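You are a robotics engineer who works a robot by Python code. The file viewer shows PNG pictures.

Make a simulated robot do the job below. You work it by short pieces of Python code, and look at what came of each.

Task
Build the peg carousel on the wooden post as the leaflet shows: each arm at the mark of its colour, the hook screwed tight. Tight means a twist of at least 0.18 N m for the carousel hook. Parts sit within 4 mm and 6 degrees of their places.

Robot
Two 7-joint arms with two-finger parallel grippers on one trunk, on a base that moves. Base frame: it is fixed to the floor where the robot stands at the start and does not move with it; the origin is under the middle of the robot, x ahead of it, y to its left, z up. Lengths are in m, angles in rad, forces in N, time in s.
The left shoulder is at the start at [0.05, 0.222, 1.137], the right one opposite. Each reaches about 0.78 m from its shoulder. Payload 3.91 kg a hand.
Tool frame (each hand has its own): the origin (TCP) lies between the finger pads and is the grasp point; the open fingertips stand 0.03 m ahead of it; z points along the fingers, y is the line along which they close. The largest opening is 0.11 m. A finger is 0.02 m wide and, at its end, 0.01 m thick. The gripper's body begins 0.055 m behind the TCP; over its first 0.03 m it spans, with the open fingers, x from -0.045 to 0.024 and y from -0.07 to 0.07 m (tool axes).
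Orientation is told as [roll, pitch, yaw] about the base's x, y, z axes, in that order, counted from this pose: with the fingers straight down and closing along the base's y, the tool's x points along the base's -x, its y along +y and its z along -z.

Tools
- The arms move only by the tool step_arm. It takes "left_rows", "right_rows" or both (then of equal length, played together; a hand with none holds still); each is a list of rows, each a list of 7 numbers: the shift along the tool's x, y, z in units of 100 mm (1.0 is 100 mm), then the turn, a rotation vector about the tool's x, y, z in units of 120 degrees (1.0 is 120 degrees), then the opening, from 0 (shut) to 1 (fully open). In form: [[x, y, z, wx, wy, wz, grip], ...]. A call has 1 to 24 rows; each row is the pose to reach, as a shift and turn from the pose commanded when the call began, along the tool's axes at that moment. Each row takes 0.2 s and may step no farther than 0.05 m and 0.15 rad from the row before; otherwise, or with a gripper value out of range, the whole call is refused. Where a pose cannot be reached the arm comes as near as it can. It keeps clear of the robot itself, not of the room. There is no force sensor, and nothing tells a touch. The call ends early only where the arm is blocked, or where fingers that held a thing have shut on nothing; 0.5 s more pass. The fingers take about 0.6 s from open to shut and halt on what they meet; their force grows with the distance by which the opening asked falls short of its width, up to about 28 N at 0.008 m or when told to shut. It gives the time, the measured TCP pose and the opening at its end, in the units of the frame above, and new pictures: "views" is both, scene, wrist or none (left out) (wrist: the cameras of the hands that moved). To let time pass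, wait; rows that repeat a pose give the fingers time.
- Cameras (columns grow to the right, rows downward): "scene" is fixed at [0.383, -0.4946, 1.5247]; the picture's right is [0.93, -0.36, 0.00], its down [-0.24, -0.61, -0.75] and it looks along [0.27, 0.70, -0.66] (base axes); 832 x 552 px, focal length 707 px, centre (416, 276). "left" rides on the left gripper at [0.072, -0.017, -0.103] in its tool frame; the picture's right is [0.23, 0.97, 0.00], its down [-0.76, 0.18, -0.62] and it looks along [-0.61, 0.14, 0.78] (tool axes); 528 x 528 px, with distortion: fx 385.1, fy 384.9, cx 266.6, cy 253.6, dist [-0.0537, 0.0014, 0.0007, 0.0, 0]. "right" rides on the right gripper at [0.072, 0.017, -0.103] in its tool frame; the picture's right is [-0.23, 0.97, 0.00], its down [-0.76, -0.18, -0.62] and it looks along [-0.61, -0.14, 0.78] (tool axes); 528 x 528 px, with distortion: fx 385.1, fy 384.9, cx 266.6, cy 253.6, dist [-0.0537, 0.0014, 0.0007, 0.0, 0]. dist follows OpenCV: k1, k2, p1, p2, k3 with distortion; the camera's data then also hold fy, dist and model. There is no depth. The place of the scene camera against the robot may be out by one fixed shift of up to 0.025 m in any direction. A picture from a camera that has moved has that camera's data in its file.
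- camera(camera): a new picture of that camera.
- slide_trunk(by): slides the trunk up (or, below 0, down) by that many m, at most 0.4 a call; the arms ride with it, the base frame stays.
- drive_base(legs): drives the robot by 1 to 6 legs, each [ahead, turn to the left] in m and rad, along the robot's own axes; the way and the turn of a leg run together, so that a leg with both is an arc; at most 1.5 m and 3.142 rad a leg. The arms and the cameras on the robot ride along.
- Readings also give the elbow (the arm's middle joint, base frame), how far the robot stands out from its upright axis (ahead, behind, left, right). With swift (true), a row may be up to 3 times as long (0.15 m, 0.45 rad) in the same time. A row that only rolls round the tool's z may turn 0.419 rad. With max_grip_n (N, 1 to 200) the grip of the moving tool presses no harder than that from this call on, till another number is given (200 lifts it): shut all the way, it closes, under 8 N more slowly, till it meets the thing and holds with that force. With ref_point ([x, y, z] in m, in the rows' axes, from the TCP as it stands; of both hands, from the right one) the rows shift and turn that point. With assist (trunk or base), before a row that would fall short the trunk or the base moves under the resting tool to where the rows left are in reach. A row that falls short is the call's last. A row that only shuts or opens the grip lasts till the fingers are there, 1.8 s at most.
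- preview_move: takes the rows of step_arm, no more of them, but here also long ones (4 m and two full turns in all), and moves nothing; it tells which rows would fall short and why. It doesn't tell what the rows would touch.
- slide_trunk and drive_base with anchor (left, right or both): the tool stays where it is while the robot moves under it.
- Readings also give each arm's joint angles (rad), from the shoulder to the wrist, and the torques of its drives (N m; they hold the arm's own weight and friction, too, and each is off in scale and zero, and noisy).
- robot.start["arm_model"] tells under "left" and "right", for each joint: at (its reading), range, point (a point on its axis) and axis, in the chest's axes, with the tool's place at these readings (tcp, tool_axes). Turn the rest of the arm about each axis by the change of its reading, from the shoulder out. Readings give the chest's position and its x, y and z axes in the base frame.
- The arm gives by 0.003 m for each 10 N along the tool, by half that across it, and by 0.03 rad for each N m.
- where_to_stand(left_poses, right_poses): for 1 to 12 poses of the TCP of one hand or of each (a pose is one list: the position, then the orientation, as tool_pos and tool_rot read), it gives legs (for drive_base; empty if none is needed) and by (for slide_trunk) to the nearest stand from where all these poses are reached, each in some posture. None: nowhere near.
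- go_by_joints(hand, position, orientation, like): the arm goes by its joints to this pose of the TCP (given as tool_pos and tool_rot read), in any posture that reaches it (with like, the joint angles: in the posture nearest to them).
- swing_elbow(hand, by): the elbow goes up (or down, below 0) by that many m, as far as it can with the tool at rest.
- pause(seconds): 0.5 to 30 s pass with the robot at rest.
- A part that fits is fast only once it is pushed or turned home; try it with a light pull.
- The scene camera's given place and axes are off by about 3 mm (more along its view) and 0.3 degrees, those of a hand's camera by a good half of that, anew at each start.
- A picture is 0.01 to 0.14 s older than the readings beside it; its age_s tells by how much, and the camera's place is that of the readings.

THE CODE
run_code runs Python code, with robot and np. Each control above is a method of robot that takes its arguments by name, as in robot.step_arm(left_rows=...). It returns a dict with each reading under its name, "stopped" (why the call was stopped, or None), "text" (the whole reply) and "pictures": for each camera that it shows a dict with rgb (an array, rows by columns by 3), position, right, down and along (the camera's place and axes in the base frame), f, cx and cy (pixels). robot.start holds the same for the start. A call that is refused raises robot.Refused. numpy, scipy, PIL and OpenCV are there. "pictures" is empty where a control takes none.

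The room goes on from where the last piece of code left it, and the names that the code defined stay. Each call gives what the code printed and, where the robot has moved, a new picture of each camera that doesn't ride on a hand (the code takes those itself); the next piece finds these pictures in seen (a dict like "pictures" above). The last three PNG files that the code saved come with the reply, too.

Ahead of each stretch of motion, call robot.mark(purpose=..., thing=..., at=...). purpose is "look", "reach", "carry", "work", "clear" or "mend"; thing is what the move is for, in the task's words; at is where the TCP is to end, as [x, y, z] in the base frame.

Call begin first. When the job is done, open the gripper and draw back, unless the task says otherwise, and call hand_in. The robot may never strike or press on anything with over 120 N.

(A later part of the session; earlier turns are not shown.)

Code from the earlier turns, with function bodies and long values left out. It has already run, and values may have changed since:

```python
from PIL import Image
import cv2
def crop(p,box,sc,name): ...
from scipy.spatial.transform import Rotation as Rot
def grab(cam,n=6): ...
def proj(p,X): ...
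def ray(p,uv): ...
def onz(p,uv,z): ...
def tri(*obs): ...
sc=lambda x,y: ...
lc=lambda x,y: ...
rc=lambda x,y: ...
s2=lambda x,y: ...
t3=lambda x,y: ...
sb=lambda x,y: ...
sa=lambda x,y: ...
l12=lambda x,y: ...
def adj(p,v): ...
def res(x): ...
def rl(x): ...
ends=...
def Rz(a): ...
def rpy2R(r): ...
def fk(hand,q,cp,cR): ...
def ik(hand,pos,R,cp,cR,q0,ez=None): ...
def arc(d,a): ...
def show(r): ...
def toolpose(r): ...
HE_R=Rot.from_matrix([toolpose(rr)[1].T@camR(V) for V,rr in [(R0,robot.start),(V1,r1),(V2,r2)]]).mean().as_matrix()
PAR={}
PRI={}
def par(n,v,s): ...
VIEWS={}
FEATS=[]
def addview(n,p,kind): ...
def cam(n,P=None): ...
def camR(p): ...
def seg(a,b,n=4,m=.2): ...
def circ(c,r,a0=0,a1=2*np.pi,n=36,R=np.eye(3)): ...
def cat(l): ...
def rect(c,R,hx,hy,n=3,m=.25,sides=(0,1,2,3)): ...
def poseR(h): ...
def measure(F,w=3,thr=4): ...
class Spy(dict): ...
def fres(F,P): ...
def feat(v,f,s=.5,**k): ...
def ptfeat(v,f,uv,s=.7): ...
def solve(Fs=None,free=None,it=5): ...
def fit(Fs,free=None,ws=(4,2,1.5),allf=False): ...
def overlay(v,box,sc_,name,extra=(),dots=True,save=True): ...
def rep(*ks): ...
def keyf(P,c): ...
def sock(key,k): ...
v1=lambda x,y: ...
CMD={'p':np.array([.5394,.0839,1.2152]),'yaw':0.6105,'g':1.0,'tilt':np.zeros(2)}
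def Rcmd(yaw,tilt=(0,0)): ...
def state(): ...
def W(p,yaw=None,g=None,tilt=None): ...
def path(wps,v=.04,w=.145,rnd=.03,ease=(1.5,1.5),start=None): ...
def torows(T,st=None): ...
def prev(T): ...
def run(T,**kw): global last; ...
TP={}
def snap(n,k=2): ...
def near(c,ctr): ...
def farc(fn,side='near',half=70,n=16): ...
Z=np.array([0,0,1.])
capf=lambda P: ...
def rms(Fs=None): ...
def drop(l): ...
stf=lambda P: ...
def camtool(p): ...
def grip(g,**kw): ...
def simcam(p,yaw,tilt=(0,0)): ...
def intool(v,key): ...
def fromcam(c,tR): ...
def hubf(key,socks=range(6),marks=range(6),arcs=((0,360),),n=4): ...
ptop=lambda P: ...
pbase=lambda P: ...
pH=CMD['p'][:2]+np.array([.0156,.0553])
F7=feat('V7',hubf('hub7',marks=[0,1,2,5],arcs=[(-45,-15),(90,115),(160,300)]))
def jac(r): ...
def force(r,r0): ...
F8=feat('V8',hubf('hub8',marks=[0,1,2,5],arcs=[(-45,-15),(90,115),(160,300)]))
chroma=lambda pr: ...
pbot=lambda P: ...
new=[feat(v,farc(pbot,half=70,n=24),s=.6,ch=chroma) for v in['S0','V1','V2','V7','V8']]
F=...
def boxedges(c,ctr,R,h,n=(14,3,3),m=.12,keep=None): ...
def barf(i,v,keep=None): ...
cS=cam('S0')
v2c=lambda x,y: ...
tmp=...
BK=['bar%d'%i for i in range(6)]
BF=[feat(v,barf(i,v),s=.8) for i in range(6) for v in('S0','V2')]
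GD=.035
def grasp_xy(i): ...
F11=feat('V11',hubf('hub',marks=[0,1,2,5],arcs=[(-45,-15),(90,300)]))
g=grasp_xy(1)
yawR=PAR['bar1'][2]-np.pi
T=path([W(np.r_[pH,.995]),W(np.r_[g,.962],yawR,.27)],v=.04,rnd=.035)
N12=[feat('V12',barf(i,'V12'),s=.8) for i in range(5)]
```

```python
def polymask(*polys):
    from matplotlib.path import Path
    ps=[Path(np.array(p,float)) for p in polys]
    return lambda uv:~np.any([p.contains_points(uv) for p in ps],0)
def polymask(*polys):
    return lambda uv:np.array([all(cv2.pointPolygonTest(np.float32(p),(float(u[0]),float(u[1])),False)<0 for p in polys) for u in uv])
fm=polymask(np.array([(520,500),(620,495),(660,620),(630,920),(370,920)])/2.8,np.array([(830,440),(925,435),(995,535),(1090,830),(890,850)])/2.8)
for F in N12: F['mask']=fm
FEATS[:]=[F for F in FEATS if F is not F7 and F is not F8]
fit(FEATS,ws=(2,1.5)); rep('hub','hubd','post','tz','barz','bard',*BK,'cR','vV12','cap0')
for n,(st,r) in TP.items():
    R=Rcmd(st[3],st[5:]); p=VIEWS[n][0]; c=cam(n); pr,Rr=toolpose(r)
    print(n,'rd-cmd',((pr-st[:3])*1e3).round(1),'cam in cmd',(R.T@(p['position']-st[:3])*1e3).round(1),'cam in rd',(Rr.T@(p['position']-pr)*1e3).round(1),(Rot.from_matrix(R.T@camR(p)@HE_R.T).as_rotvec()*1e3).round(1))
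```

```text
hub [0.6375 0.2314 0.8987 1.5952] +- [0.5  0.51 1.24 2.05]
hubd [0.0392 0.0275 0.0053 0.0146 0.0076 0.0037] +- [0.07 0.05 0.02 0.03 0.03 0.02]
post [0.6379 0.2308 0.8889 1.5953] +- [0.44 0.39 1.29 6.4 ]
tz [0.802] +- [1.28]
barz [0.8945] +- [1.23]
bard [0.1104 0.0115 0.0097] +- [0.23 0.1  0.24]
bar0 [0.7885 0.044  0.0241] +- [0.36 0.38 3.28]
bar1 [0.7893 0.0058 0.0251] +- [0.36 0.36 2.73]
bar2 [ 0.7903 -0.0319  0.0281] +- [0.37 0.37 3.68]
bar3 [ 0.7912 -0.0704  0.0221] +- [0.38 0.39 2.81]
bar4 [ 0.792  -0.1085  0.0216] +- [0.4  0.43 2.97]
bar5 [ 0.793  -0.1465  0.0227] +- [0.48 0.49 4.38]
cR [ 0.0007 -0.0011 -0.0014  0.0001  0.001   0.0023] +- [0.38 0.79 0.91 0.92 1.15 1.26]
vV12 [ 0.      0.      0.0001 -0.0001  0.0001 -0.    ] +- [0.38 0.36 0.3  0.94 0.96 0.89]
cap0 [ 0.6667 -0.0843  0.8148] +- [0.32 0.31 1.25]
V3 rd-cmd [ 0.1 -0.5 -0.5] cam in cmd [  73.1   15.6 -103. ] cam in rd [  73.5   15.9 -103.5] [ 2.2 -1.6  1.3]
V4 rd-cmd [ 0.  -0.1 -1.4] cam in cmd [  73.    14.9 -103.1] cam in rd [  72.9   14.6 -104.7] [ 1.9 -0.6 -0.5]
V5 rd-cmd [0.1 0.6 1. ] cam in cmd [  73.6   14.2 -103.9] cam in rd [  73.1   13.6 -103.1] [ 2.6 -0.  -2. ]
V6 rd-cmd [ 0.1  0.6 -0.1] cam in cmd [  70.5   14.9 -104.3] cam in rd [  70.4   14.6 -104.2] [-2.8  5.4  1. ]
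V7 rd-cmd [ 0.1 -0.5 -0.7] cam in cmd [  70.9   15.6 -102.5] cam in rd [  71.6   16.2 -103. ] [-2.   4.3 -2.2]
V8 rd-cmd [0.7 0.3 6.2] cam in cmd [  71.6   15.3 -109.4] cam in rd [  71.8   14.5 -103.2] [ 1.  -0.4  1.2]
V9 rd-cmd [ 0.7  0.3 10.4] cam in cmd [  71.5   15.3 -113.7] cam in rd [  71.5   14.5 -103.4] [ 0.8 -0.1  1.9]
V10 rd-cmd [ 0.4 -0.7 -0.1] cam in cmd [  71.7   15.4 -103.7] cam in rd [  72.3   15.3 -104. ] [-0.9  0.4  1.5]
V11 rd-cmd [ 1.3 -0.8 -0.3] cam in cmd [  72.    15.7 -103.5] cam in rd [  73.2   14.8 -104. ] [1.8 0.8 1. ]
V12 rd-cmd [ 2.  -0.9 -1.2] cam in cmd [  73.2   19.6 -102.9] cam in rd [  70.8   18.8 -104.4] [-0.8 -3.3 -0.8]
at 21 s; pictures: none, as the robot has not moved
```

```python
HE_R=Rot.from_matrix([Rcmd(st[3],st[5:]).T@camR(VIEWS[n][0]) for n,(st,r) in TP.items()]).mean().as_matrix()
HR=HE_R@cv2.Rodrigues(PAR['cR'][3:])[0]
hc=HR@intool('V6','hub6')[0]; print('hub from cam, tool axes',hc)
HT=np.array([.0750,-hc[1],-.1037])
def vtool(v):
    c=cam(v); R=camR(c)@HR.T; return c['position']-R@HT,R
def boff(v): return vtool(v)[0]-TP[v][0][:3]
for v in TP: print(v,(boff(v)*1e3).round(1))
b=boff('V12'); g=grasp_xy(1)-b[:2]; print(g)
ZG=.9125
run(path([W(np.r_[g,ZG],PAR['bar1'][2]-np.pi)],v=.025,ease=(1,2))); V13=snap('V13')
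N13=[feat('V13',barf(i,'V13'),s=.8,mask=fm) for i in range(4)]
overlay('V13',(0,0,528,360),2.8,'a.png')
```

```text
hub from cam, tool axes [-0.0739 -0.0182  0.1173]
V3 [-0.5 -2.3  0.1]
V4 [-0.3 -2.   0.2]
V5 [-1.5 -2.6  0.7]
V6 [-0.  -3.   0.3]
V7 [ 0.5 -2.4 -1.1]
V8 [-0.4 -2.8  6.2]
V9 [-0.3 -2.8 10.5]
V10 [-0.3 -2.4  0.4]
V11 [-0.4 -2.2  0.2]
V12 [-0.5 -2.6  0. ]
[0.7549 0.0075]
t 21.9 n 4 cmd [0.7549 0.0075 0.9125] -178.6 err mm [ 0.5 -0.9 -0.2] mrad [-1.  4.  1.] open 0.031 
   q [1.278, 1.016, -1.515, 1.37, -1.682, 1.354, 0.944] tau [11.15, 1.98, 6.54, 0.26, 0.0, -0.09, 0.05] elb [0.5827, -0.2133, 1.1684] chz 1.2179
at 22 s; pictures: scene, a.png
```

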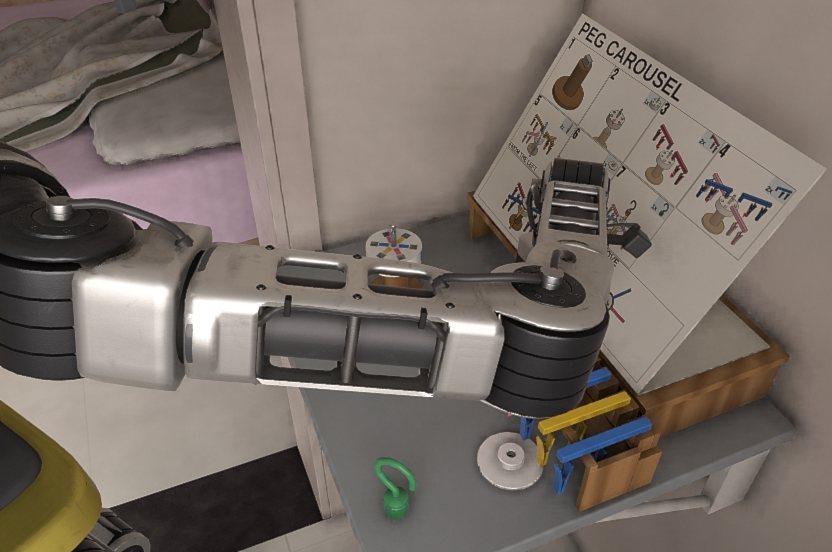

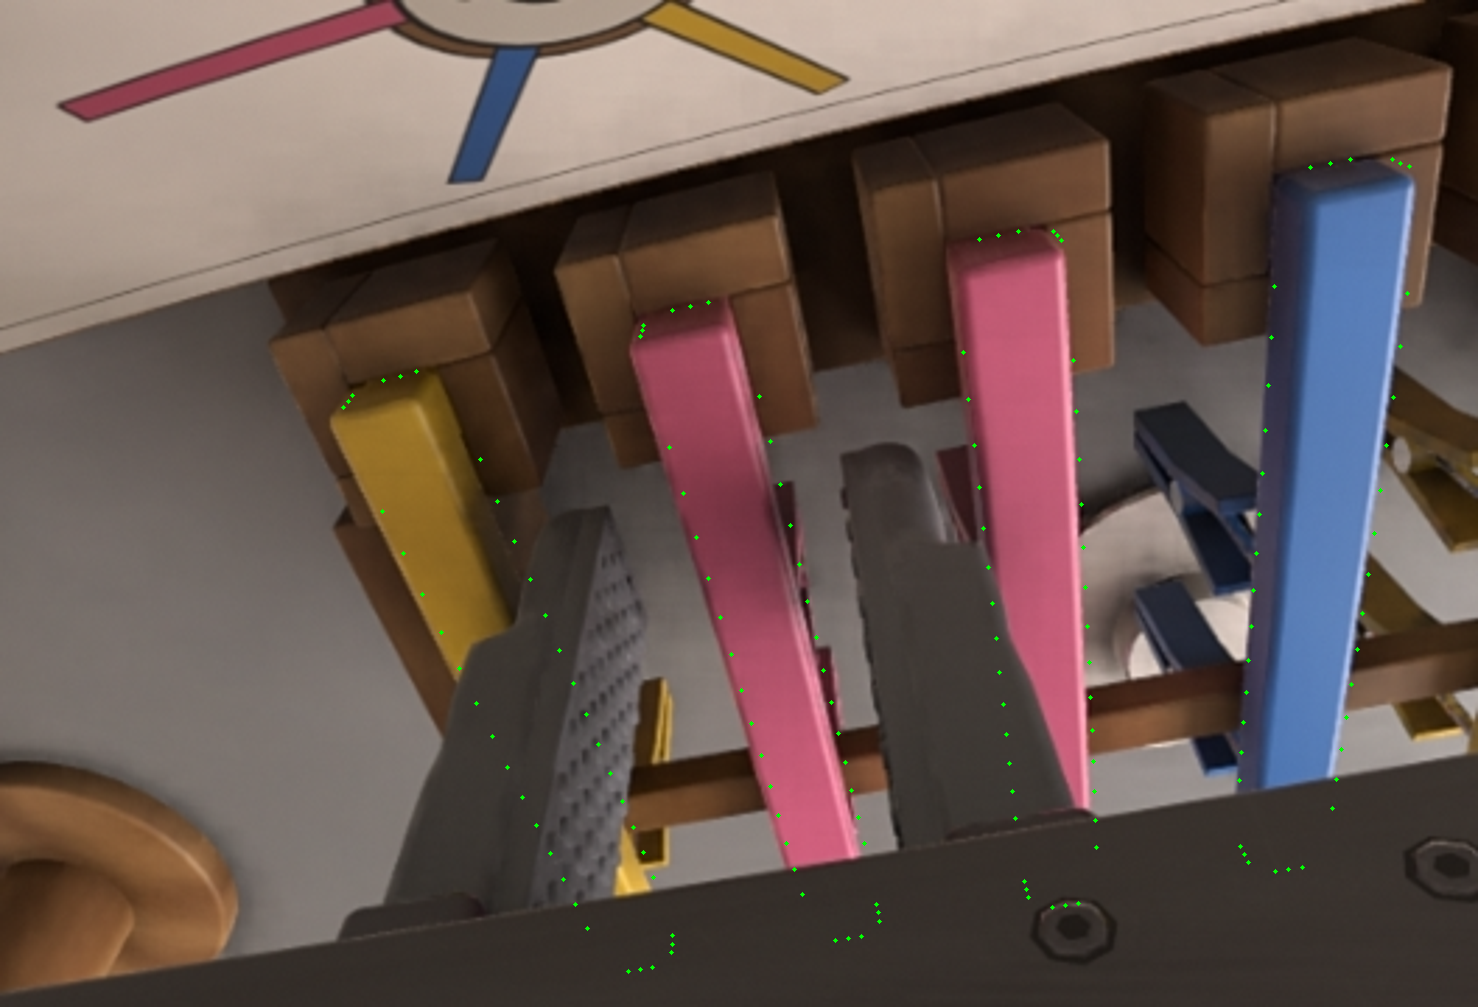

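```python
body=[(0,346),(528,268),(528,528),(0,528)]
fm=polymask(np.array([(520,500),(620,495),(660,620),(630,920),(370,920)])/2.8,np.array([(830,440),(925,435),(995,535),(1090,830),(890,850)])/2.8,body)
for F in N13: F['mask']=fm
fit(N13,free=['vV13'],ws=(4,3)); fit(FEATS,ws=(2,1.5)); rep('barz','bard','bar1','vV13','cR'); print(boff('V13')*1e3)
def bar_in_tool(v,i):
    p,R=vtool(v); b=PAR['bar%d'%i]; a=np.r_[b[:2],PAR['barz']]; return (R.T@(a-p))*1e3,(R.T@(a-Rz(b[2])[:,0]*.11-p))*1e3
print(bar_in_tool('V13',1))
if abs(bar_in_tool('V13',1)[0][1])<1:
    grip(0); V14=snap('V14'); overlay('V14',(120,30,400,330),4,'a.png')
```

```text
barz [0.8947] +- [1.21]
bard [0.1105 0.0115 0.0095] +- [0.22 0.08 0.21]
bar1 [0.7895 0.0059 0.0231] +- [0.3  0.31 2.32]
vV13 [-0.0003 -0.0004 -0.0006 -0.0003 -0.0001  0.0006] +- [0.3  0.29 0.26 0.95 0.96 0.87]
cR [ 0.001  -0.0011 -0.0014 -0.0003  0.0009  0.0019] +- [0.36 0.78 0.91 0.89 1.14 1.25]
[-0.7861 -1.4811  1.3008]
(array([35.4472,  1.1184, 18.9768]), array([-74.5505,   0.4672,  19.2456]))
at 22 s; pictures: none, as the robot has not moved
```

```python
def closeat(dp,dyaw=0,g=0,**kw):
    k=state(); k[:3]+=dp; k[3]+=dyaw; k1=k.copy(); k1[4]=k[4]-.06; k[4]=g; return run(np.array([k1,k]),**kw)
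closeat(np.array([0,-.0008,-.0007]),-.001)
V14=snap('V14'); a=overlay('V14',(120,30,400,330),3,'a.png')
robot.mark(purpose='carry',thing='pink arm',at=[.6365,.2915,.928])
p=CMD['p'].copy(); run(path([W(np.r_[p[:2],1.005])],v=.025,ease=(3,1.5)))
V15=snap('V15',4); b_=overlay('V15',(120,30,400,330),3,'a.png'); Image.fromarray(np.hstack([a,b_])).save('a.png'); crop(V15,(205,65,295,155),10,'b.png')
```

```text
t 22.6 n 2 cmd [0.7549 0.0067 0.9118] -178.6 err mm [ 0.7 -0.3  1.1] mrad [ 1.  3. -6.] open 0.0107 
   q [1.276, 1.018, -1.515, 1.372, -1.682, 1.353, 0.951] tau [10.45, 2.2, 5.44, 0.74, 0.07, -0.04, 0.08] elb [0.5813, -0.2162, 1.1657] chz 1.218
t 24.2 n 6 cmd [0.7549 0.0067 1.005 ] -178.6 err mm [ 0.6 -1.   0.5] mrad [ 1.  3. -6.] open 0.0107 
   q [1.452, 1.072, -1.473, 1.459, -1.623, 1.559, 0.976] tau [11.11, 0.8, 6.73, 0.17, 0.07, 0.06, 0.08] elb [0.5805, -0.2249, 1.2005] chz 1.2172
at 24 s; pictures: scene, a.png, b.png
```

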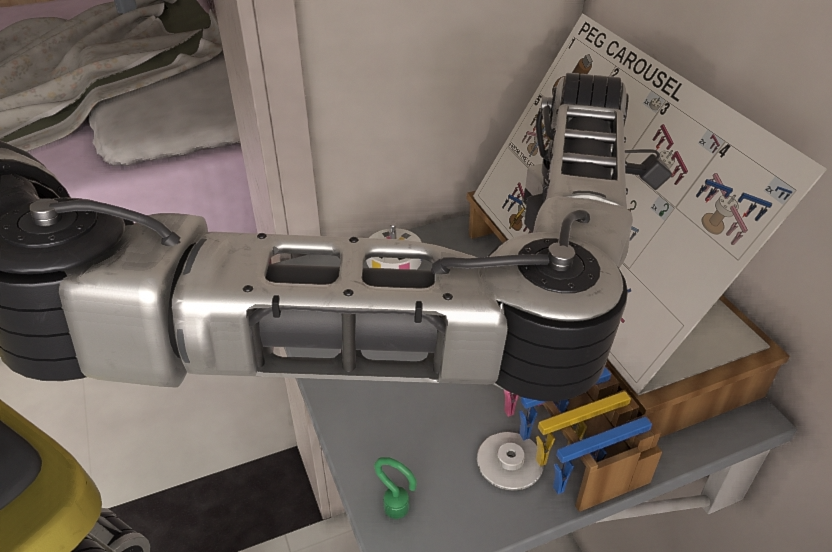

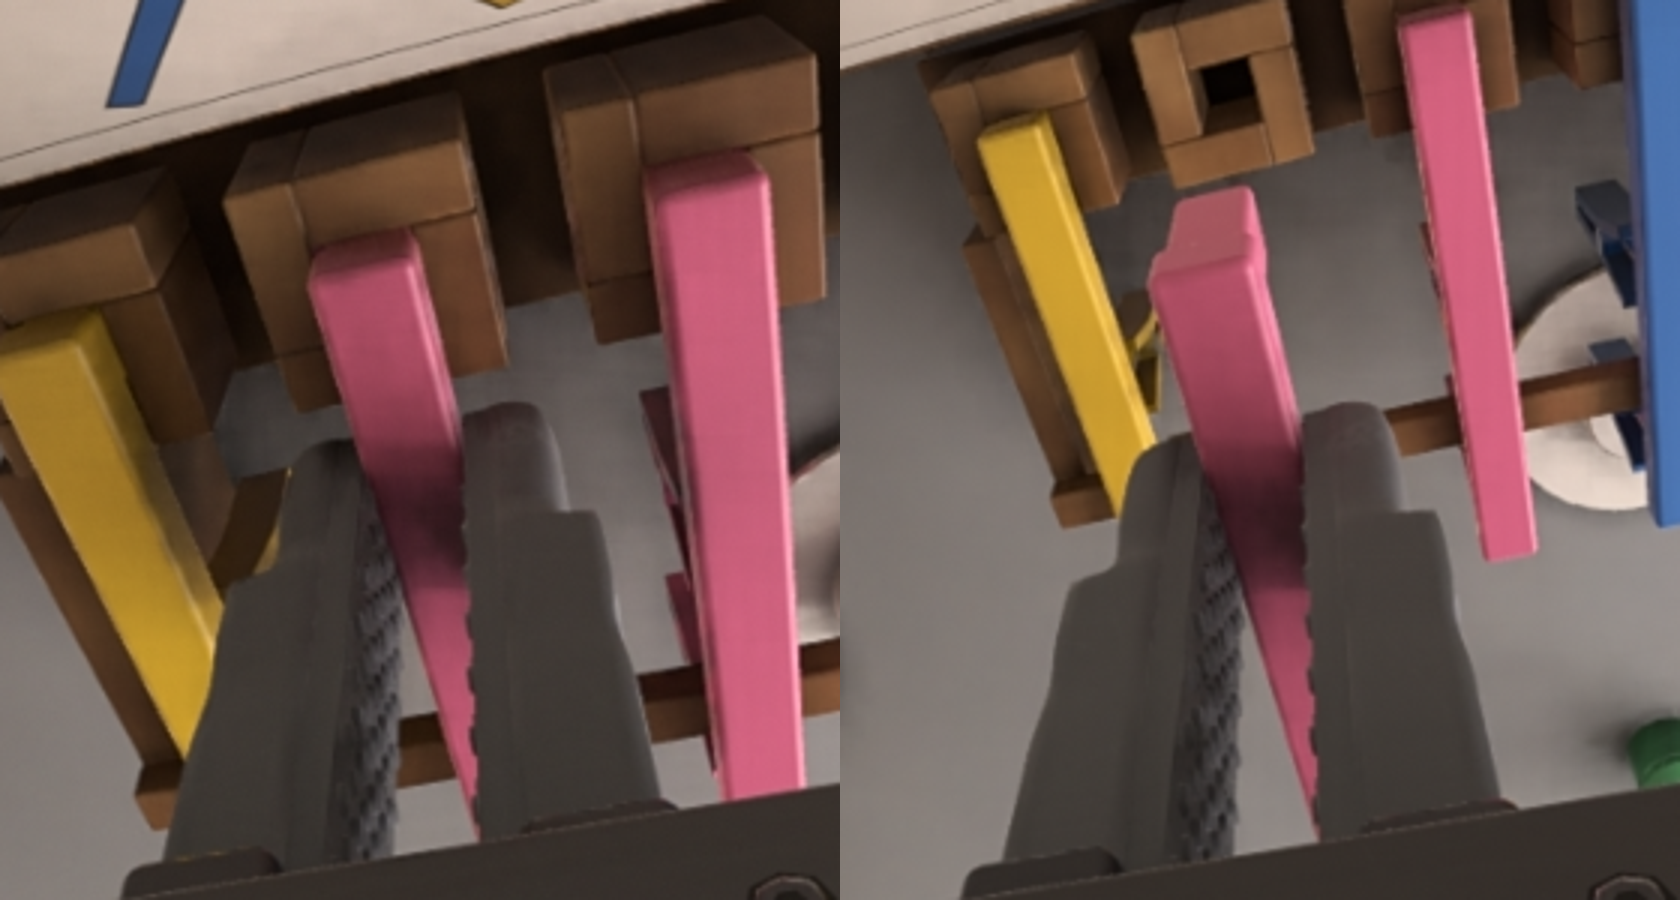

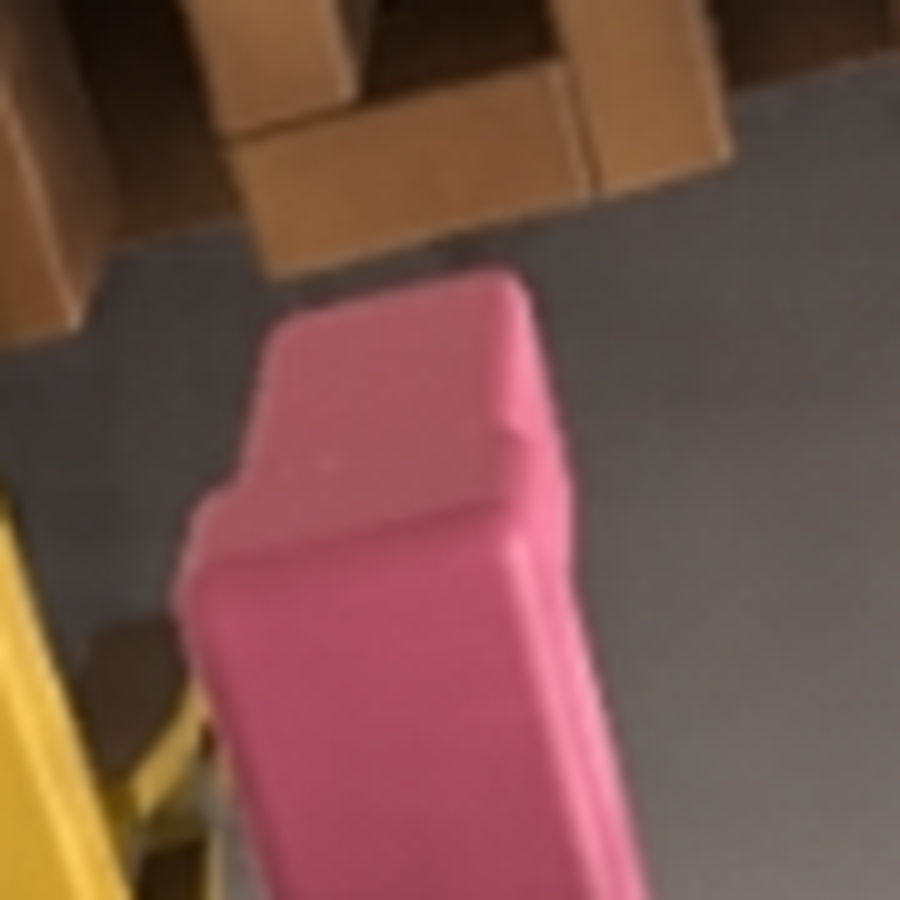

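```python
def rbox(geo,v,keep=None,n=(14,4,4),m=(.12,.25,.25),xr=None):
    # silhouette of a box with rounded edges; geo(P)->centre,R,half sizes
    c0=cam(v); ctr,R,h=geo(PAR); d=R.T@(c0['position']-ctr); U=[];TT=[];O=[]
    for ax in range(3):
        o=[a for a in range(3) if a!=ax]
        for s0 in(-1,1):
            for s1 in(-1,1):
                if (d[o[0]]*s0>h[o[0]])!=(d[o[1]]*s1>h[o[1]]):
                    a=np.zeros(3); a[o[0]]=s0; a[o[1]]=s1
                    for s in np.linspace(-1+2*m[ax],1-2*m[ax],n[ax]):
                        u=a.copy(); u[ax]=s
                        if keep is None or keep(ax,u): U.append(u); TT.append(np.eye(3)[ax]); O.append(a)
    U,TT,O=map(np.array,(U,TT,O))
    def f(P,c):
        ctr,R,h=geo(P); r=P['bev'][0]; X=ctr+(U*(h-r))@R.T; T=TT@R.T; nn=np.cross(T,X-c['position']); nn/=np.linalg.norm(nn,axis=1)[:,None]; nn*=np.sign((nn*(O@R.T)).sum(1))[:,None]; return X+r*nn,T
    return f
par('bev',[.001],.0002); par('ten',[.010,.020],[.001,.004])
def vtoolP(v,P):
    c=cam(v,P); R=camR(c)@HR.T; return c['position']-R@HT,R
FL=np.diag([1.,-1,-1])
def heldframe(v,key,P):
    p,R=vtoolP(v,P); h=P[key]; return p+R@h[:3],R@cv2.Rodrigues(h[3:6].copy())[0]@FL   # origin: top of the inner end; x toward the inner end, z up
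def heldbar(v,key):
    def geo(P): o,R=heldframe(v,key,P); d=P['bard']; return o+R@np.array([-d[0]/2,0,-d[2]/2]),R,d/2
    return geo
def heldten(v,key):
    def geo(P): o,R=heldframe(v,key,P); d=P['bard']; t=P['ten']; return o+R@np.array([-t[0]/2,0,-d[2]-t[1]/2]),R,np.array([t[0],t[0],t[1]])/2
    return geo
def rackbar(i):
    def geo(P): b=P['bar%d'%i]; d=P['bard']; R=Rz(b[2]); return np.r_[b[:2],P['barz'][0]-d[2]/2]-R[:,0]*d[0]/2,R,d/2
    return geo
for F,(i,v) in zip(BF,[(i,v) for i in range(6) for v in('S0','V2')]): F['f']=rbox(rackbar(i),v)
for i,F in enumerate(N12): F['f']=rbox(rackbar(i),'V12')
for i,F in enumerate(N13): F['f']=rbox(rackbar(i),'V13')
fmc=polymask(np.array([(120+x/3,30+y/3) for x,y in[(310,180),(430,175),(470,390),(560,395),(670,810),(140,880),(280,440),(330,420)]]),body)
N15=[feat('V15',rbox(rackbar(i),'V15'),s=.8,mask=fmc) for i in(0,2,3)]+[feat('V14',rbox(rackbar(i),'V14'),s=.8,mask=fmc) for i in(0,2,3)]
fit(N15,free=['vV14','vV15'],ws=(4,3))
par('rs1',[.7845,.0058,.025,.0053],[.003,.003,.003,.001])
RS=feat('V15',lambda P,c:rect(np.r_[P['rs1'][:2],P['barz'][0]-P['bard'][2]],Rz(P['rs1'][2]),P['rs1'][3],P['rs1'][3],8,.2))
par('blk',[.0135],.002)
RB=feat('V15',lambda P,c:rect(np.r_[P['rs1'][:2],P['barz'][0]-P['bard'][2]],Rz(P['rs1'][2]),P['blk'][0],P['blk'][0],8,.2,(1,2,3)))
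fit([RS,RB],free=['rs1','blk'],ws=(3,2))
fit(FEATS,ws=(2,1.5)); rep('barz','bard','bar1','rs1','blk','bev','cR','hubd'); print([(boff(v)*1e3).round(1) for v in('V12','V13','V14','V15')])
fing=polymask(np.array([(120+x/3,30+y/3) for x,y in[(280,430),(365,430),(372,470),(200,880),(120,880)]]),np.array([(120+x/3,30+y/3) for x,y in[(452,395),(560,395),(670,810),(462,850)]]),body)
def fitheld(v,key,z0,free=()):
    par(key,[.0352,0,z0,0,0,0],[.003,.001,.0001,.004,.01,.01])
    Fs=[feat(v,rbox(heldbar(v,key),v,keep=lambda ax,u:u[0]>-.3 and not(ax==1 and u[2]<0),n=(50,4,4),m=(.03,.25,.3)),mask=fing),feat(v,rbox(heldten(v,key),v,keep=lambda ax,u:u[2]<.5 and u[0]>-.3,n=(6,8,8),m=(.2,.2,.12)))]
    fit(Fs,free=[key]+list(free),ws=(4,3,2,1.5)); rep(key); rms(Fs); return Fs
p,R=vtool('V14'); print('rack socket in tool',R.T@(np.r_[PAR['rs1'][:2],PAR['barz'][0]-PAR['bard'][2]]-p)*1e3, bar_in_tool('V14',1))
Fs=fitheld('V15','h1',bar_in_tool('V14',1)[0][2]/1e3,['ten']); rep('ten')
overlay('V15',(195,25,305,185),8,'b.png'); drop(Fs)
```

```text
barz [0.8954] +- [1.2]
bard [0.1109 0.0119 0.0108] +- [0.21 0.08 0.2 ]
bar1 [0.7897 0.0061 0.0249] +- [0.26 0.29 2.2 ]
rs1 [0.7835 0.0058 0.0252 0.0057] +- [0.26 0.28 2.88 0.05]
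blk [0.0138] +- [0.07]
bev [0.0014] +- [0.16]
cR [ 0.001  -0.0012 -0.0015 -0.0004  0.0009  0.002 ] +- [0.34 0.77 0.9  0.87 1.11 1.23]
hubd [0.0392 0.0275 0.0053 0.0146 0.0076 0.0037] +- [0.07 0.05 0.02 0.03 0.03 0.02]
[array([-0.5, -2.5,  0.2]), array([-0.7, -1.5,  1.3]), array([-1.1, -1.6,  1.9]), array([-2.3, -3.3,  1.5])]
rack socket in tool [29.8098 -0.1249 29.0613] (array([35.9809, -0.2538, 18.2319]), array([-74.0177,   0.2473,  18.4856]))
h1 [ 0.0358  0.0003  0.0182 -0.0026 -0.0094  0.0017] +- [0.22 0.07 0.1  3.46 8.33 2.32]
[('V15', 0.14), ('V15', 0.12)]
ten [0.0101 0.0181] +- [0.15 0.86]
at 24 s; pictures: b.png
```

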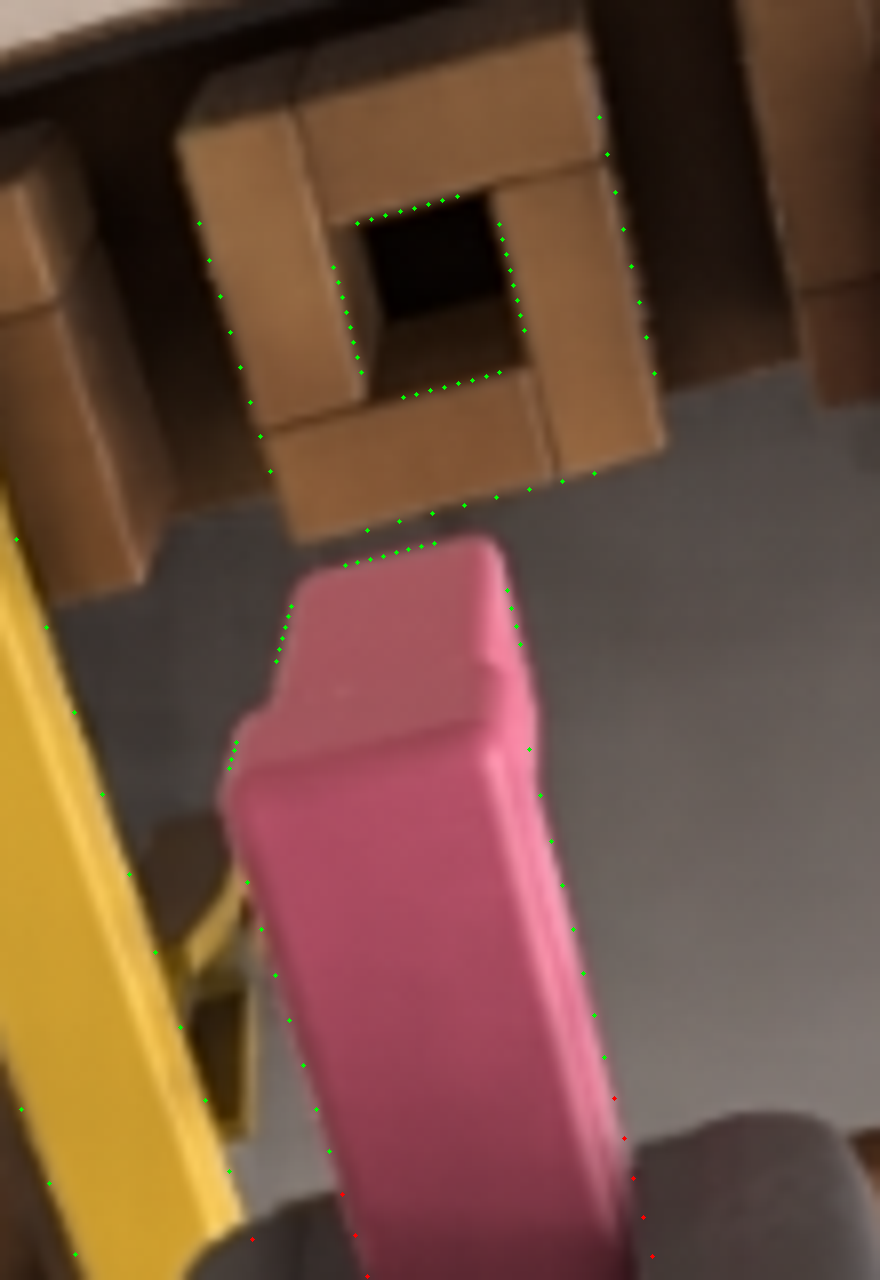

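```python
B0=np.array([-.0006,-.0024,.0005]); placed=[]; inrack=[0,2,3,4,5]
def armpts():
    l=[[x,y,z] for x in np.linspace(.036,-.075,12) for y in(-.006,.006) for z in(.018,.029)]+[[x,y,.047] for x in(.026,.036) for y in(-.005,.005)]
    l+=[[x0+dx,y,z] for x0 in(-.022,-.068) for dx in(-.011,.011) for y in(-.006,.006) for z in np.linspace(.035,.092,7)]
    return np.array(l)
def sdbox(X,c,R,h): q=np.abs((X-c)@R)-h; return np.linalg.norm(np.maximum(q,0),axis=1)+np.minimum(q.max(1),0)
def sdcyl(X,c,r,z0,z1):
    q=np.c_[np.linalg.norm(X[:,:2]-c[:2],axis=1)-r,np.abs(X[:,2]-(z0+z1)/2)-(z1-z0)/2]; return np.linalg.norm(np.maximum(q,0),axis=1)+np.minimum(q.max(1),0)
def clear(T,pts=None):
    pts=armpts() if pts is None else pts; T=np.vstack([state(),T]); T=np.array([np.interp(np.arange(0,len(T)-.99,.25),np.arange(len(T)),T[:,j]) for j in range(7)]).T
    X=np.vstack([k[:3]+B0+pts@Rcmd(k[3],k[5:]).T for k in T]); h=PAR['hub']; o={'hub':sdcyl(X,h,.04,.874,h[2]),'stud':sdcyl(X,h,.0045,h[2],h[2]+.036),'wall':.385-X[:,1],'leaf':-((X-[.812,.1,.873])@np.array([.87,.023,-.493]))}
    for k in placed: R=Rz(h[3]+k*np.pi/3); o['arm%d'%k]=sdbox(X,h[:3]+R@[.078,0,-.025],R,np.array([.058,.007,.036]))
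    for i in inrack: o['rack%d'%i]=sdbox(X,*rackbar(i)(PAR))
    return {k:round(float(v.min())*1e3) for k,v in o.items()}
def tenon_tool(key):
    h=PAR[key]; R=cv2.Rodrigues(h[3:6].copy())[0]@FL; return h[:3]+R@np.array([-PAR['ten'][0]/2,0,-PAR['bard'][2]-PAR['ten'][1]])
def place_pose(k,key,yawguess,gap):
    y=PAR['hub'][3]+k*np.pi/3; y+=2*np.pi*round((np.radians(yawguess)-y)/(2*np.pi)); return sock('hub',k)(PAR)+Z*gap-Rcmd(y)@tenon_tool(key)-B0,y
pp,yy=place_pose(0,'h1',-268,.007); print(pp,np.degrees(yy))
T=path([W([.722,.17,1.04],np.radians(-230)),W(np.r_[pp[:2],1.015],yy),W(pp)],v=.035,w=.13,rnd=.05,ease=(2,3)); print(prev(T),clear(T),len(T))
```

```text
[0.6372 0.292  0.9524] -268.59228576628294
every row is in reach {'hub': 7, 'stud': 16, 'wall': 16, 'leaf': 63, 'rack0': 22, 'rack2': 31, 'rack3': 66, 'rack4': 103, 'rack5': 141} 16
at 24 s; pictures: scene
```

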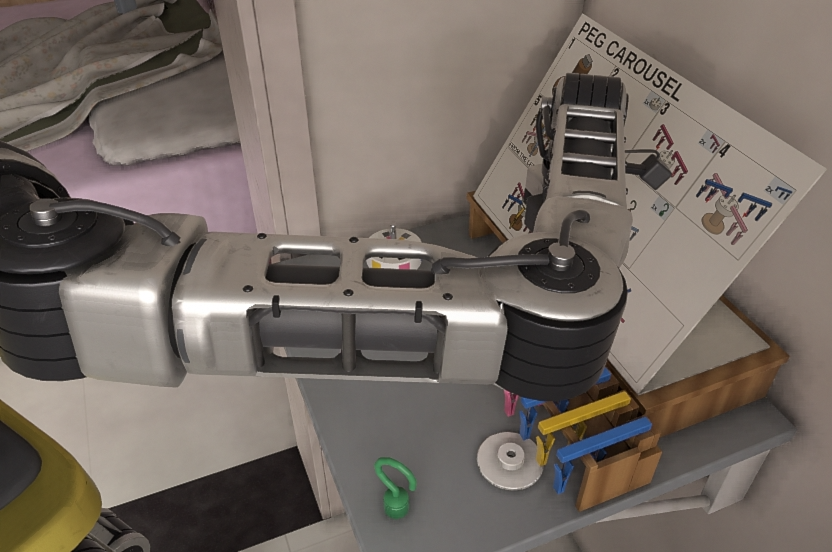

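```python
cS=cam('S0')
def ony(c,uv,y): d=ray(c,uv); return c['position']+d*(y-c['position'][1])/d[1]
print('side box',ony(cS,s2(357,128),.15)-[.3667,.1685,1.1718],'camera',ony(cS,s2(35,103),.135)-[.3667,.1685,1.1718])
run(T); V16=snap('V16',3)
F16=feat('V16',hubf('hub',socks=[1,2,3,4,5],marks=[1,2,3,4,5],arcs=[(30,330)]))
overlay('V16',(120,0,400,260),4.5,'a.png')
```

```text
side box [ 0.0439 -0.0185  0.0646] camera [-0.0771 -0.0335  0.102 ]
t 27.7 n 16 cmd [0.6372 0.292  0.9524] -268.6 err mm [ 1.8 -0.6 -1.7] mrad [-2. -2. -1.] open 0.0107 
   q [1.398, 0.25, -1.525, 1.058, -1.721, 1.492, 2.967] tau [14.95, 0.15, 6.17, 0.86, 0.11, -0.12, 0.07] elb [0.5732, 0.01, 1.169] chz 1.2165
at 28 s; pictures: scene, a.png
```

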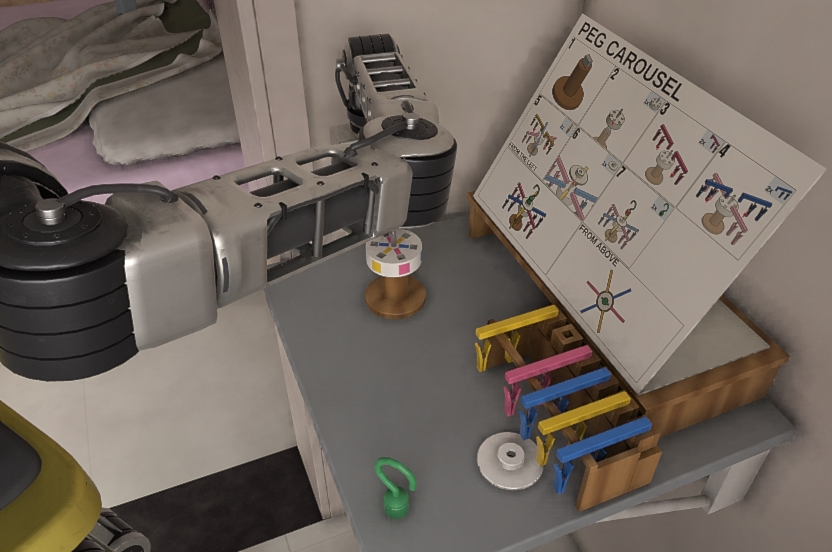

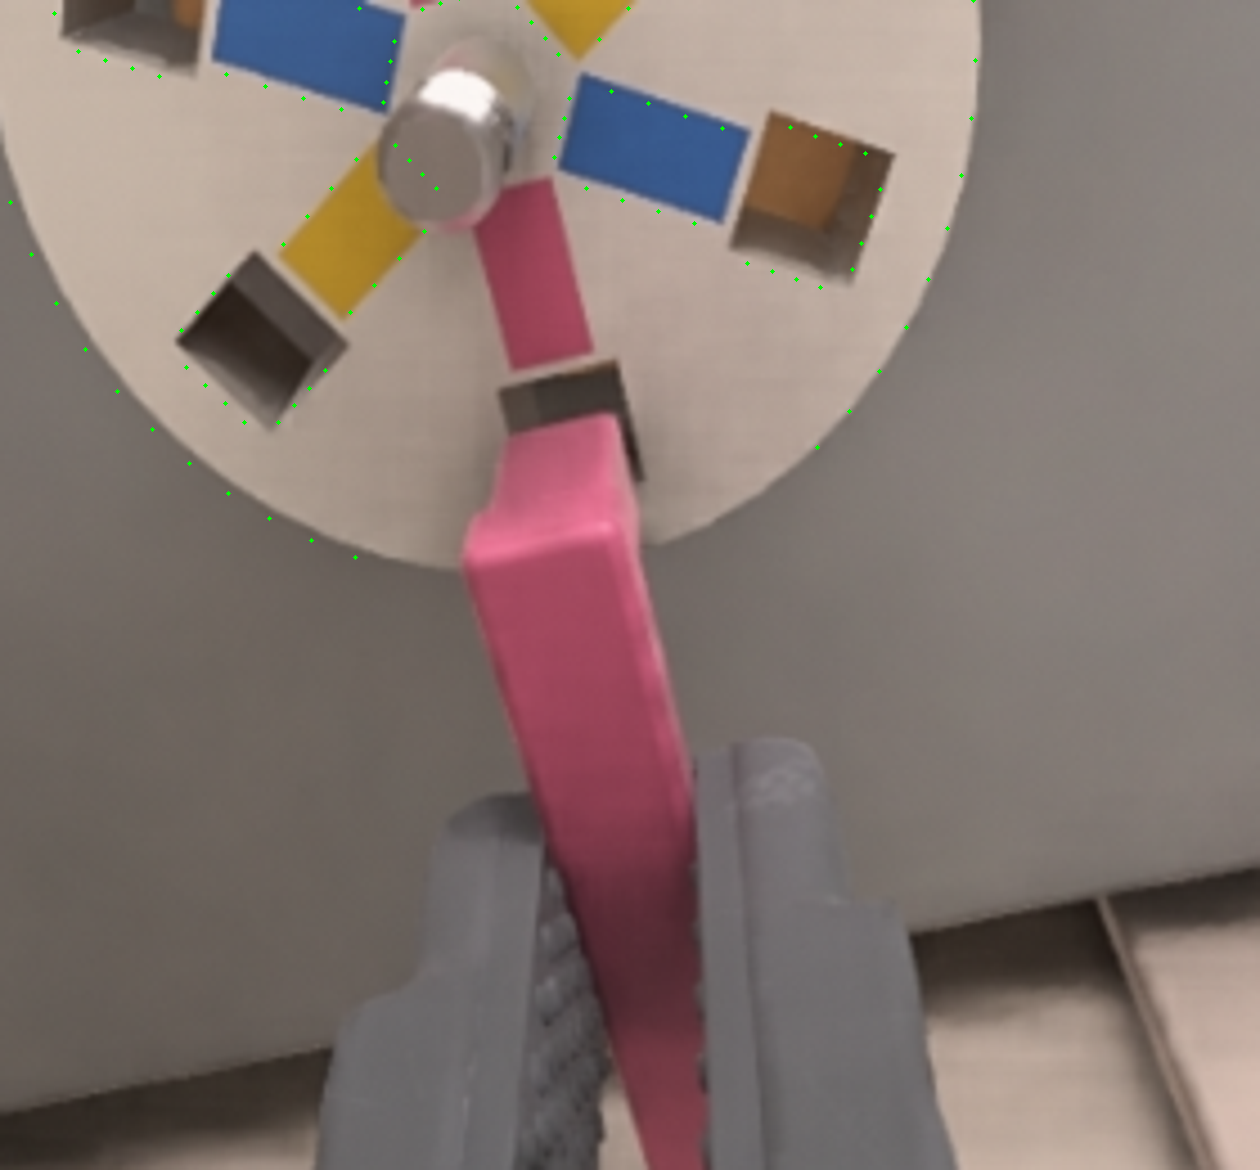

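```python
def hullmask(v,Xs,grow=4):
    c=cam(v); ps=[]
    for X in Xs:
        uv=proj(c,X); uv=np.vstack([uv+grow*np.array(d) for d in[(1,0),(-1,0),(0,1),(0,-1)]]); ps.append(cv2.convexHull(np.float32(uv))[:,0])
    return ps
def corners(g): ctr,R,h=g; return ctr+(np.array([[a,b,c] for a in(-1,1) for b in(-1,1) for c in(-1,1)])*h)@R.T
def placedgeo(k):
    h=PAR['hub']; R=Rz(h[3]+k*np.pi/3); d=PAR['bard']; return h[:3]+R@[PAR['hubd'][1]-.005+d[0]/2,0,d[2]/2],R,d/2
def studpts(): h=PAR['hub']; return np.vstack([circ(h[:3]+Z*z,.0045,n=10)[0] for z in(0,.036)])
def fithub(v,key=None,ws=(6,4,2,1.5)):
    occ=[studpts()]+[corners(placedgeo(k)) for k in placed]
    if key: occ+=[corners(heldbar(v,key)(PAR)),corners(heldten(v,key)(PAR))]
    F=feat(v,hubf('hub',n=6),mask=polymask(*hullmask(v,occ),body)); PRI['v'+v][1][:3]=.0007
    fit([F],free=['v'+v],ws=ws); rms([F]); return F
def offset(v,k,key):
    p,R=vtool(v); tip=p+R@tenon_tool(key); d=sock('hub',k)(PAR)-tip; o,Rh=heldframe(v,key,PAR)
    dy=(PAR['hub'][3]+k*np.pi/3+np.pi-np.arctan2(Rh[1,0],Rh[0,0])+np.pi)%(2*np.pi)-np.pi
    print('socket-tip mm',(d*1e3).round(2),'in tool',(R.T@d*1e3).round(2),'dyaw deg',round(np.degrees(dy),2),'arm up',Rh[:,2].round(3),'boff',(boff(v)*1e3).round(1)); return d,dy
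def showhover(v,k,key,name='a.png'):
    p,R=vtool(v); tip=p+R@tenon_tool(key); o,Rh=heldframe(v,key,PAR); tip[2]=PAR['hub'][2]
    overlay(v,(150,0,360,170),6,name,extra=[tip+np.array([[1,1,0],[1,-1,0],[-1,-1,0],[-1,1,0]])*.005@Rh.T])
drop([F16]); F16=fithub('V16','h1')
S1=grab('scene',5); addview('S1',S1,'S'); FS1=feat('S1',hubf('hub',socks=[1,2,3,4],marks=[1,2,3,4],arcs=[(70,110),(240,330)])); 
fit(FEATS,ws=(2,1.5)); rep('hub','hubd','barz','cR','vV16')
Fs=fitheld('V16','h1',.0182); d,dy=offset('V16',0,'h1'); showhover('V16',0,'h1'); drop(Fs)
overlay('S1',(360,200,430,285),10,'b.png',extra=[corners(heldten('V16','h1')(PAR))[[0,2,6,4]]])
```

```text
[('V16', 0.12)]
hub [0.6378 0.2318 0.8991 1.5969] +- [0.28 0.32 1.19 1.57]
hubd [0.0391 0.0275 0.0053 0.0146 0.0076 0.0037] +- [0.06 0.05 0.01 0.03 0.02 0.02]
barz [0.8955] +- [1.2]
cR [ 0.0008 -0.001  -0.0014 -0.0002  0.0014  0.0013] +- [0.29 0.76 0.9  0.85 0.99 1.05]
vV16 [ 0.0005  0.0002  0.0011  0.0002 -0.0001 -0.0004] +- [0.45 0.43 0.33 0.97 0.97 0.88]
h1 [ 0.0358  0.0002  0.0182 -0.0023 -0.0084 -0.0003] +- [0.18 0.06 0.1  3.   6.73 1.78]
[('V16', 0.13), ('V16', 0.13)]
socket-tip mm [-0.29 -1.88 -5.81] in tool [1.85 0.36 5.82] dyaw deg 0.01 arm up [-0.    -0.005  1.   ] boff [-0.5 -0.2 -0.6]
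at 28 s; pictures: a.png, b.png
```

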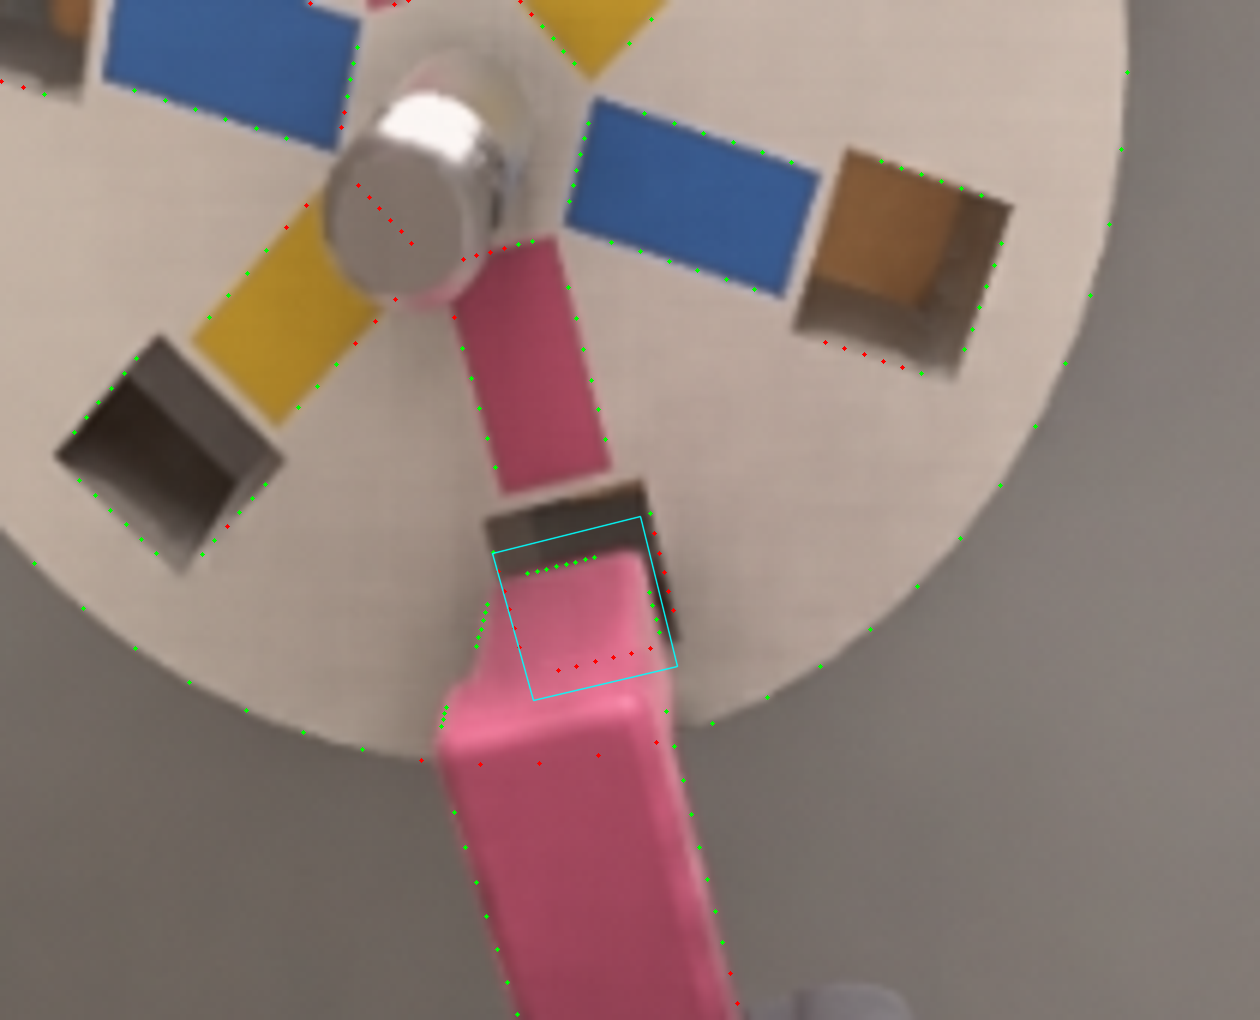

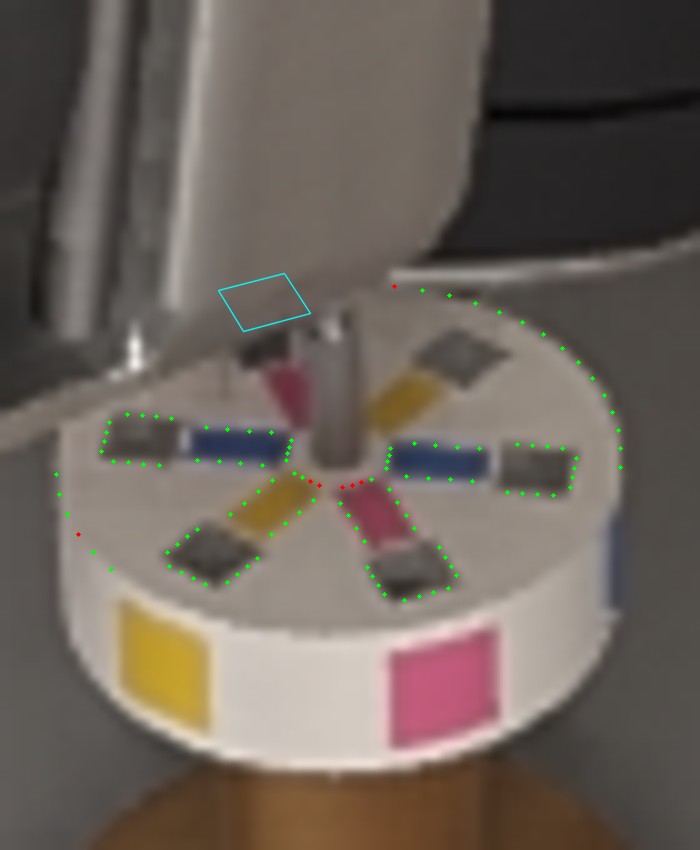

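```python
def nudge(dp,dyaw=0,n=2):
    k=state(); k2=k.copy(); k2[:3]+=dp; k2[3]+=dyaw; T=np.array([k2]*n)
    T[:,2]=k[2]+dp[2]*(np.arange(1,n+1)/n)**.7
    return run(T)
nudge(d+Z*.002); V17=snap('V17'); F17=fithub('V17','h1'); d,dy=offset('V17',0,'h1'); showhover('V17',0,'h1')
```

```text
t 28.4 n 2 cmd [0.6369 0.2901 0.9486] -268.6 err mm [ 0.8  0.2 -1.6] mrad [ 0. -4. -1.] open 0.0107 
   q [1.391, 0.255, -1.527, 1.065, -1.724, 1.487, 2.969] tau [14.82, -0.52, 5.89, 0.35, -0.02, -0.09, 0.06] elb [0.5751, 0.0091, 1.1665] chz 1.2164
[('V17', 0.11)]
socket-tip mm [ 0.19 -0.33 -2.27] in tool [ 0.33 -0.17  2.27] dyaw deg 0.01 arm up [-0.    -0.006  1.   ] boff [-0.7  0.1 -0.3]
at 28 s; pictures: scene, a.png
```

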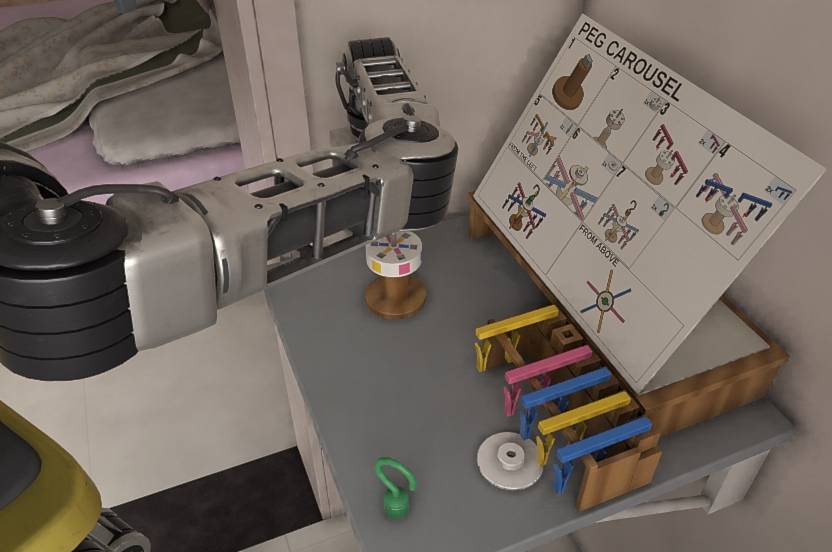

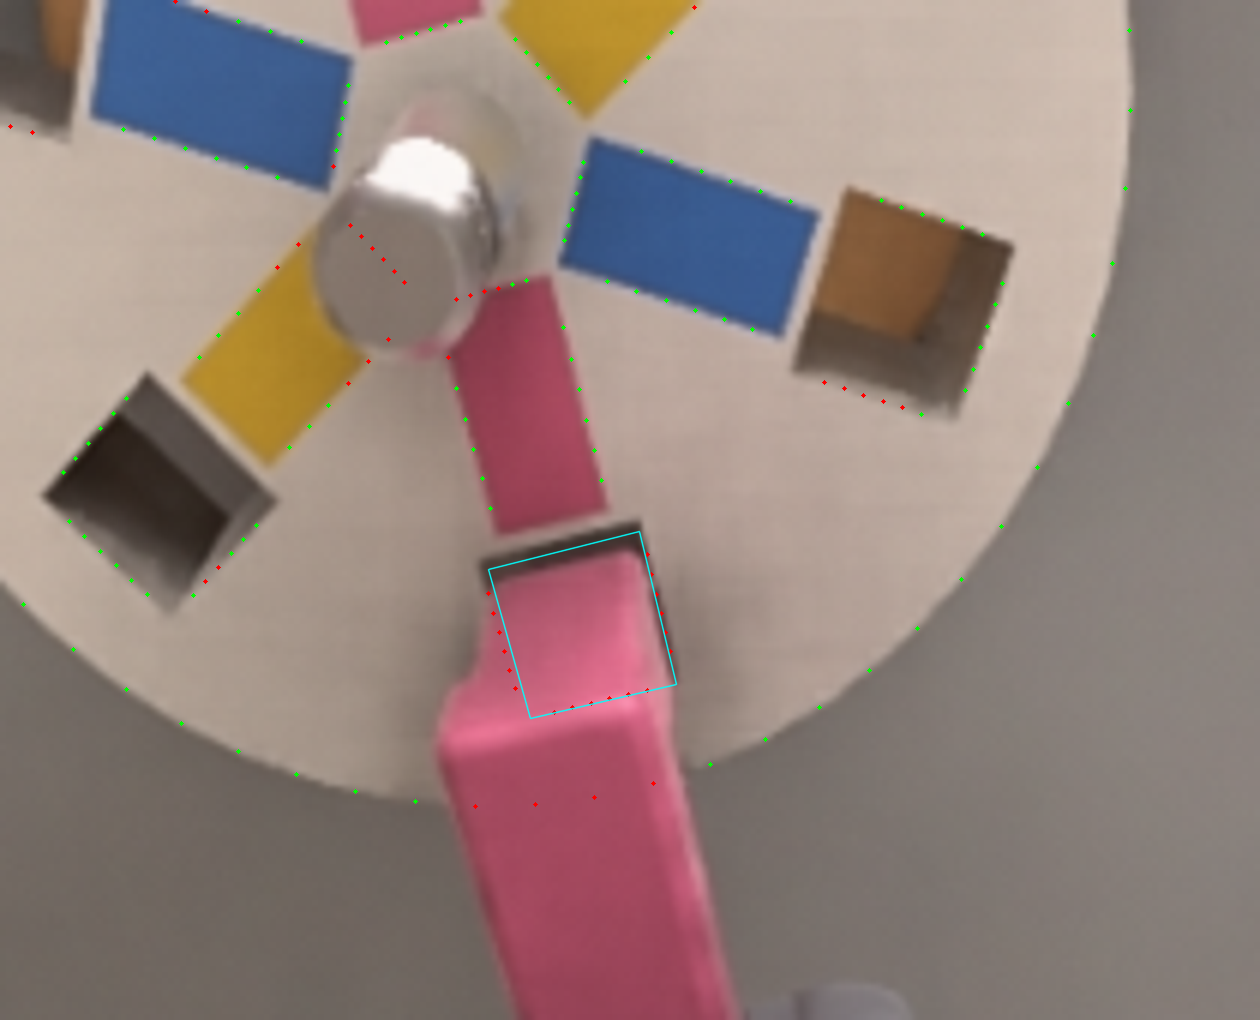

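```python
r0=last; nudge(d-Z*.002); print(force(last,r0)); V18=snap('V18'); F18=fithub('V18','h1'); Fs=fitheld('V18','h1b',.0182); d,dy=offset('V18',0,'h1'); showhover('V18',0,'h1'); drop(Fs+[F18])
```

```text
t 29.1 n 2 cmd [0.6371 0.2898 0.9443] -268.6 err mm [-0.4 -1.4 -1.6] mrad [-2. -4. -1.] open 0.0107 
   q [1.386, 0.255, -1.531, 1.065, -1.728, 1.482, 2.969] tau [14.52, -0.03, 5.67, 1.26, 0.02, -0.27, 0.1] elb [0.5736, 0.0079, 1.164] chz 1.2164
[ 0.3 -0.9  1. ]
[('V18', 0.12)]
h1b [0.0361 0.0002 0.0182 0.0008 0.0092 0.0032] +- [0.18 0.06 0.1  3.1  6.69 1.77]
[('V18', 0.17), ('V18', 0.18)]
socket-tip mm [0.41 0.48 1.31] in tool [-0.47 -0.42 -1.31] dyaw deg -0.0 arm up [ 0.001 -0.004  1.   ] boff [-1.  -0.3  0.4]
at 29 s; pictures: scene, a.png
```

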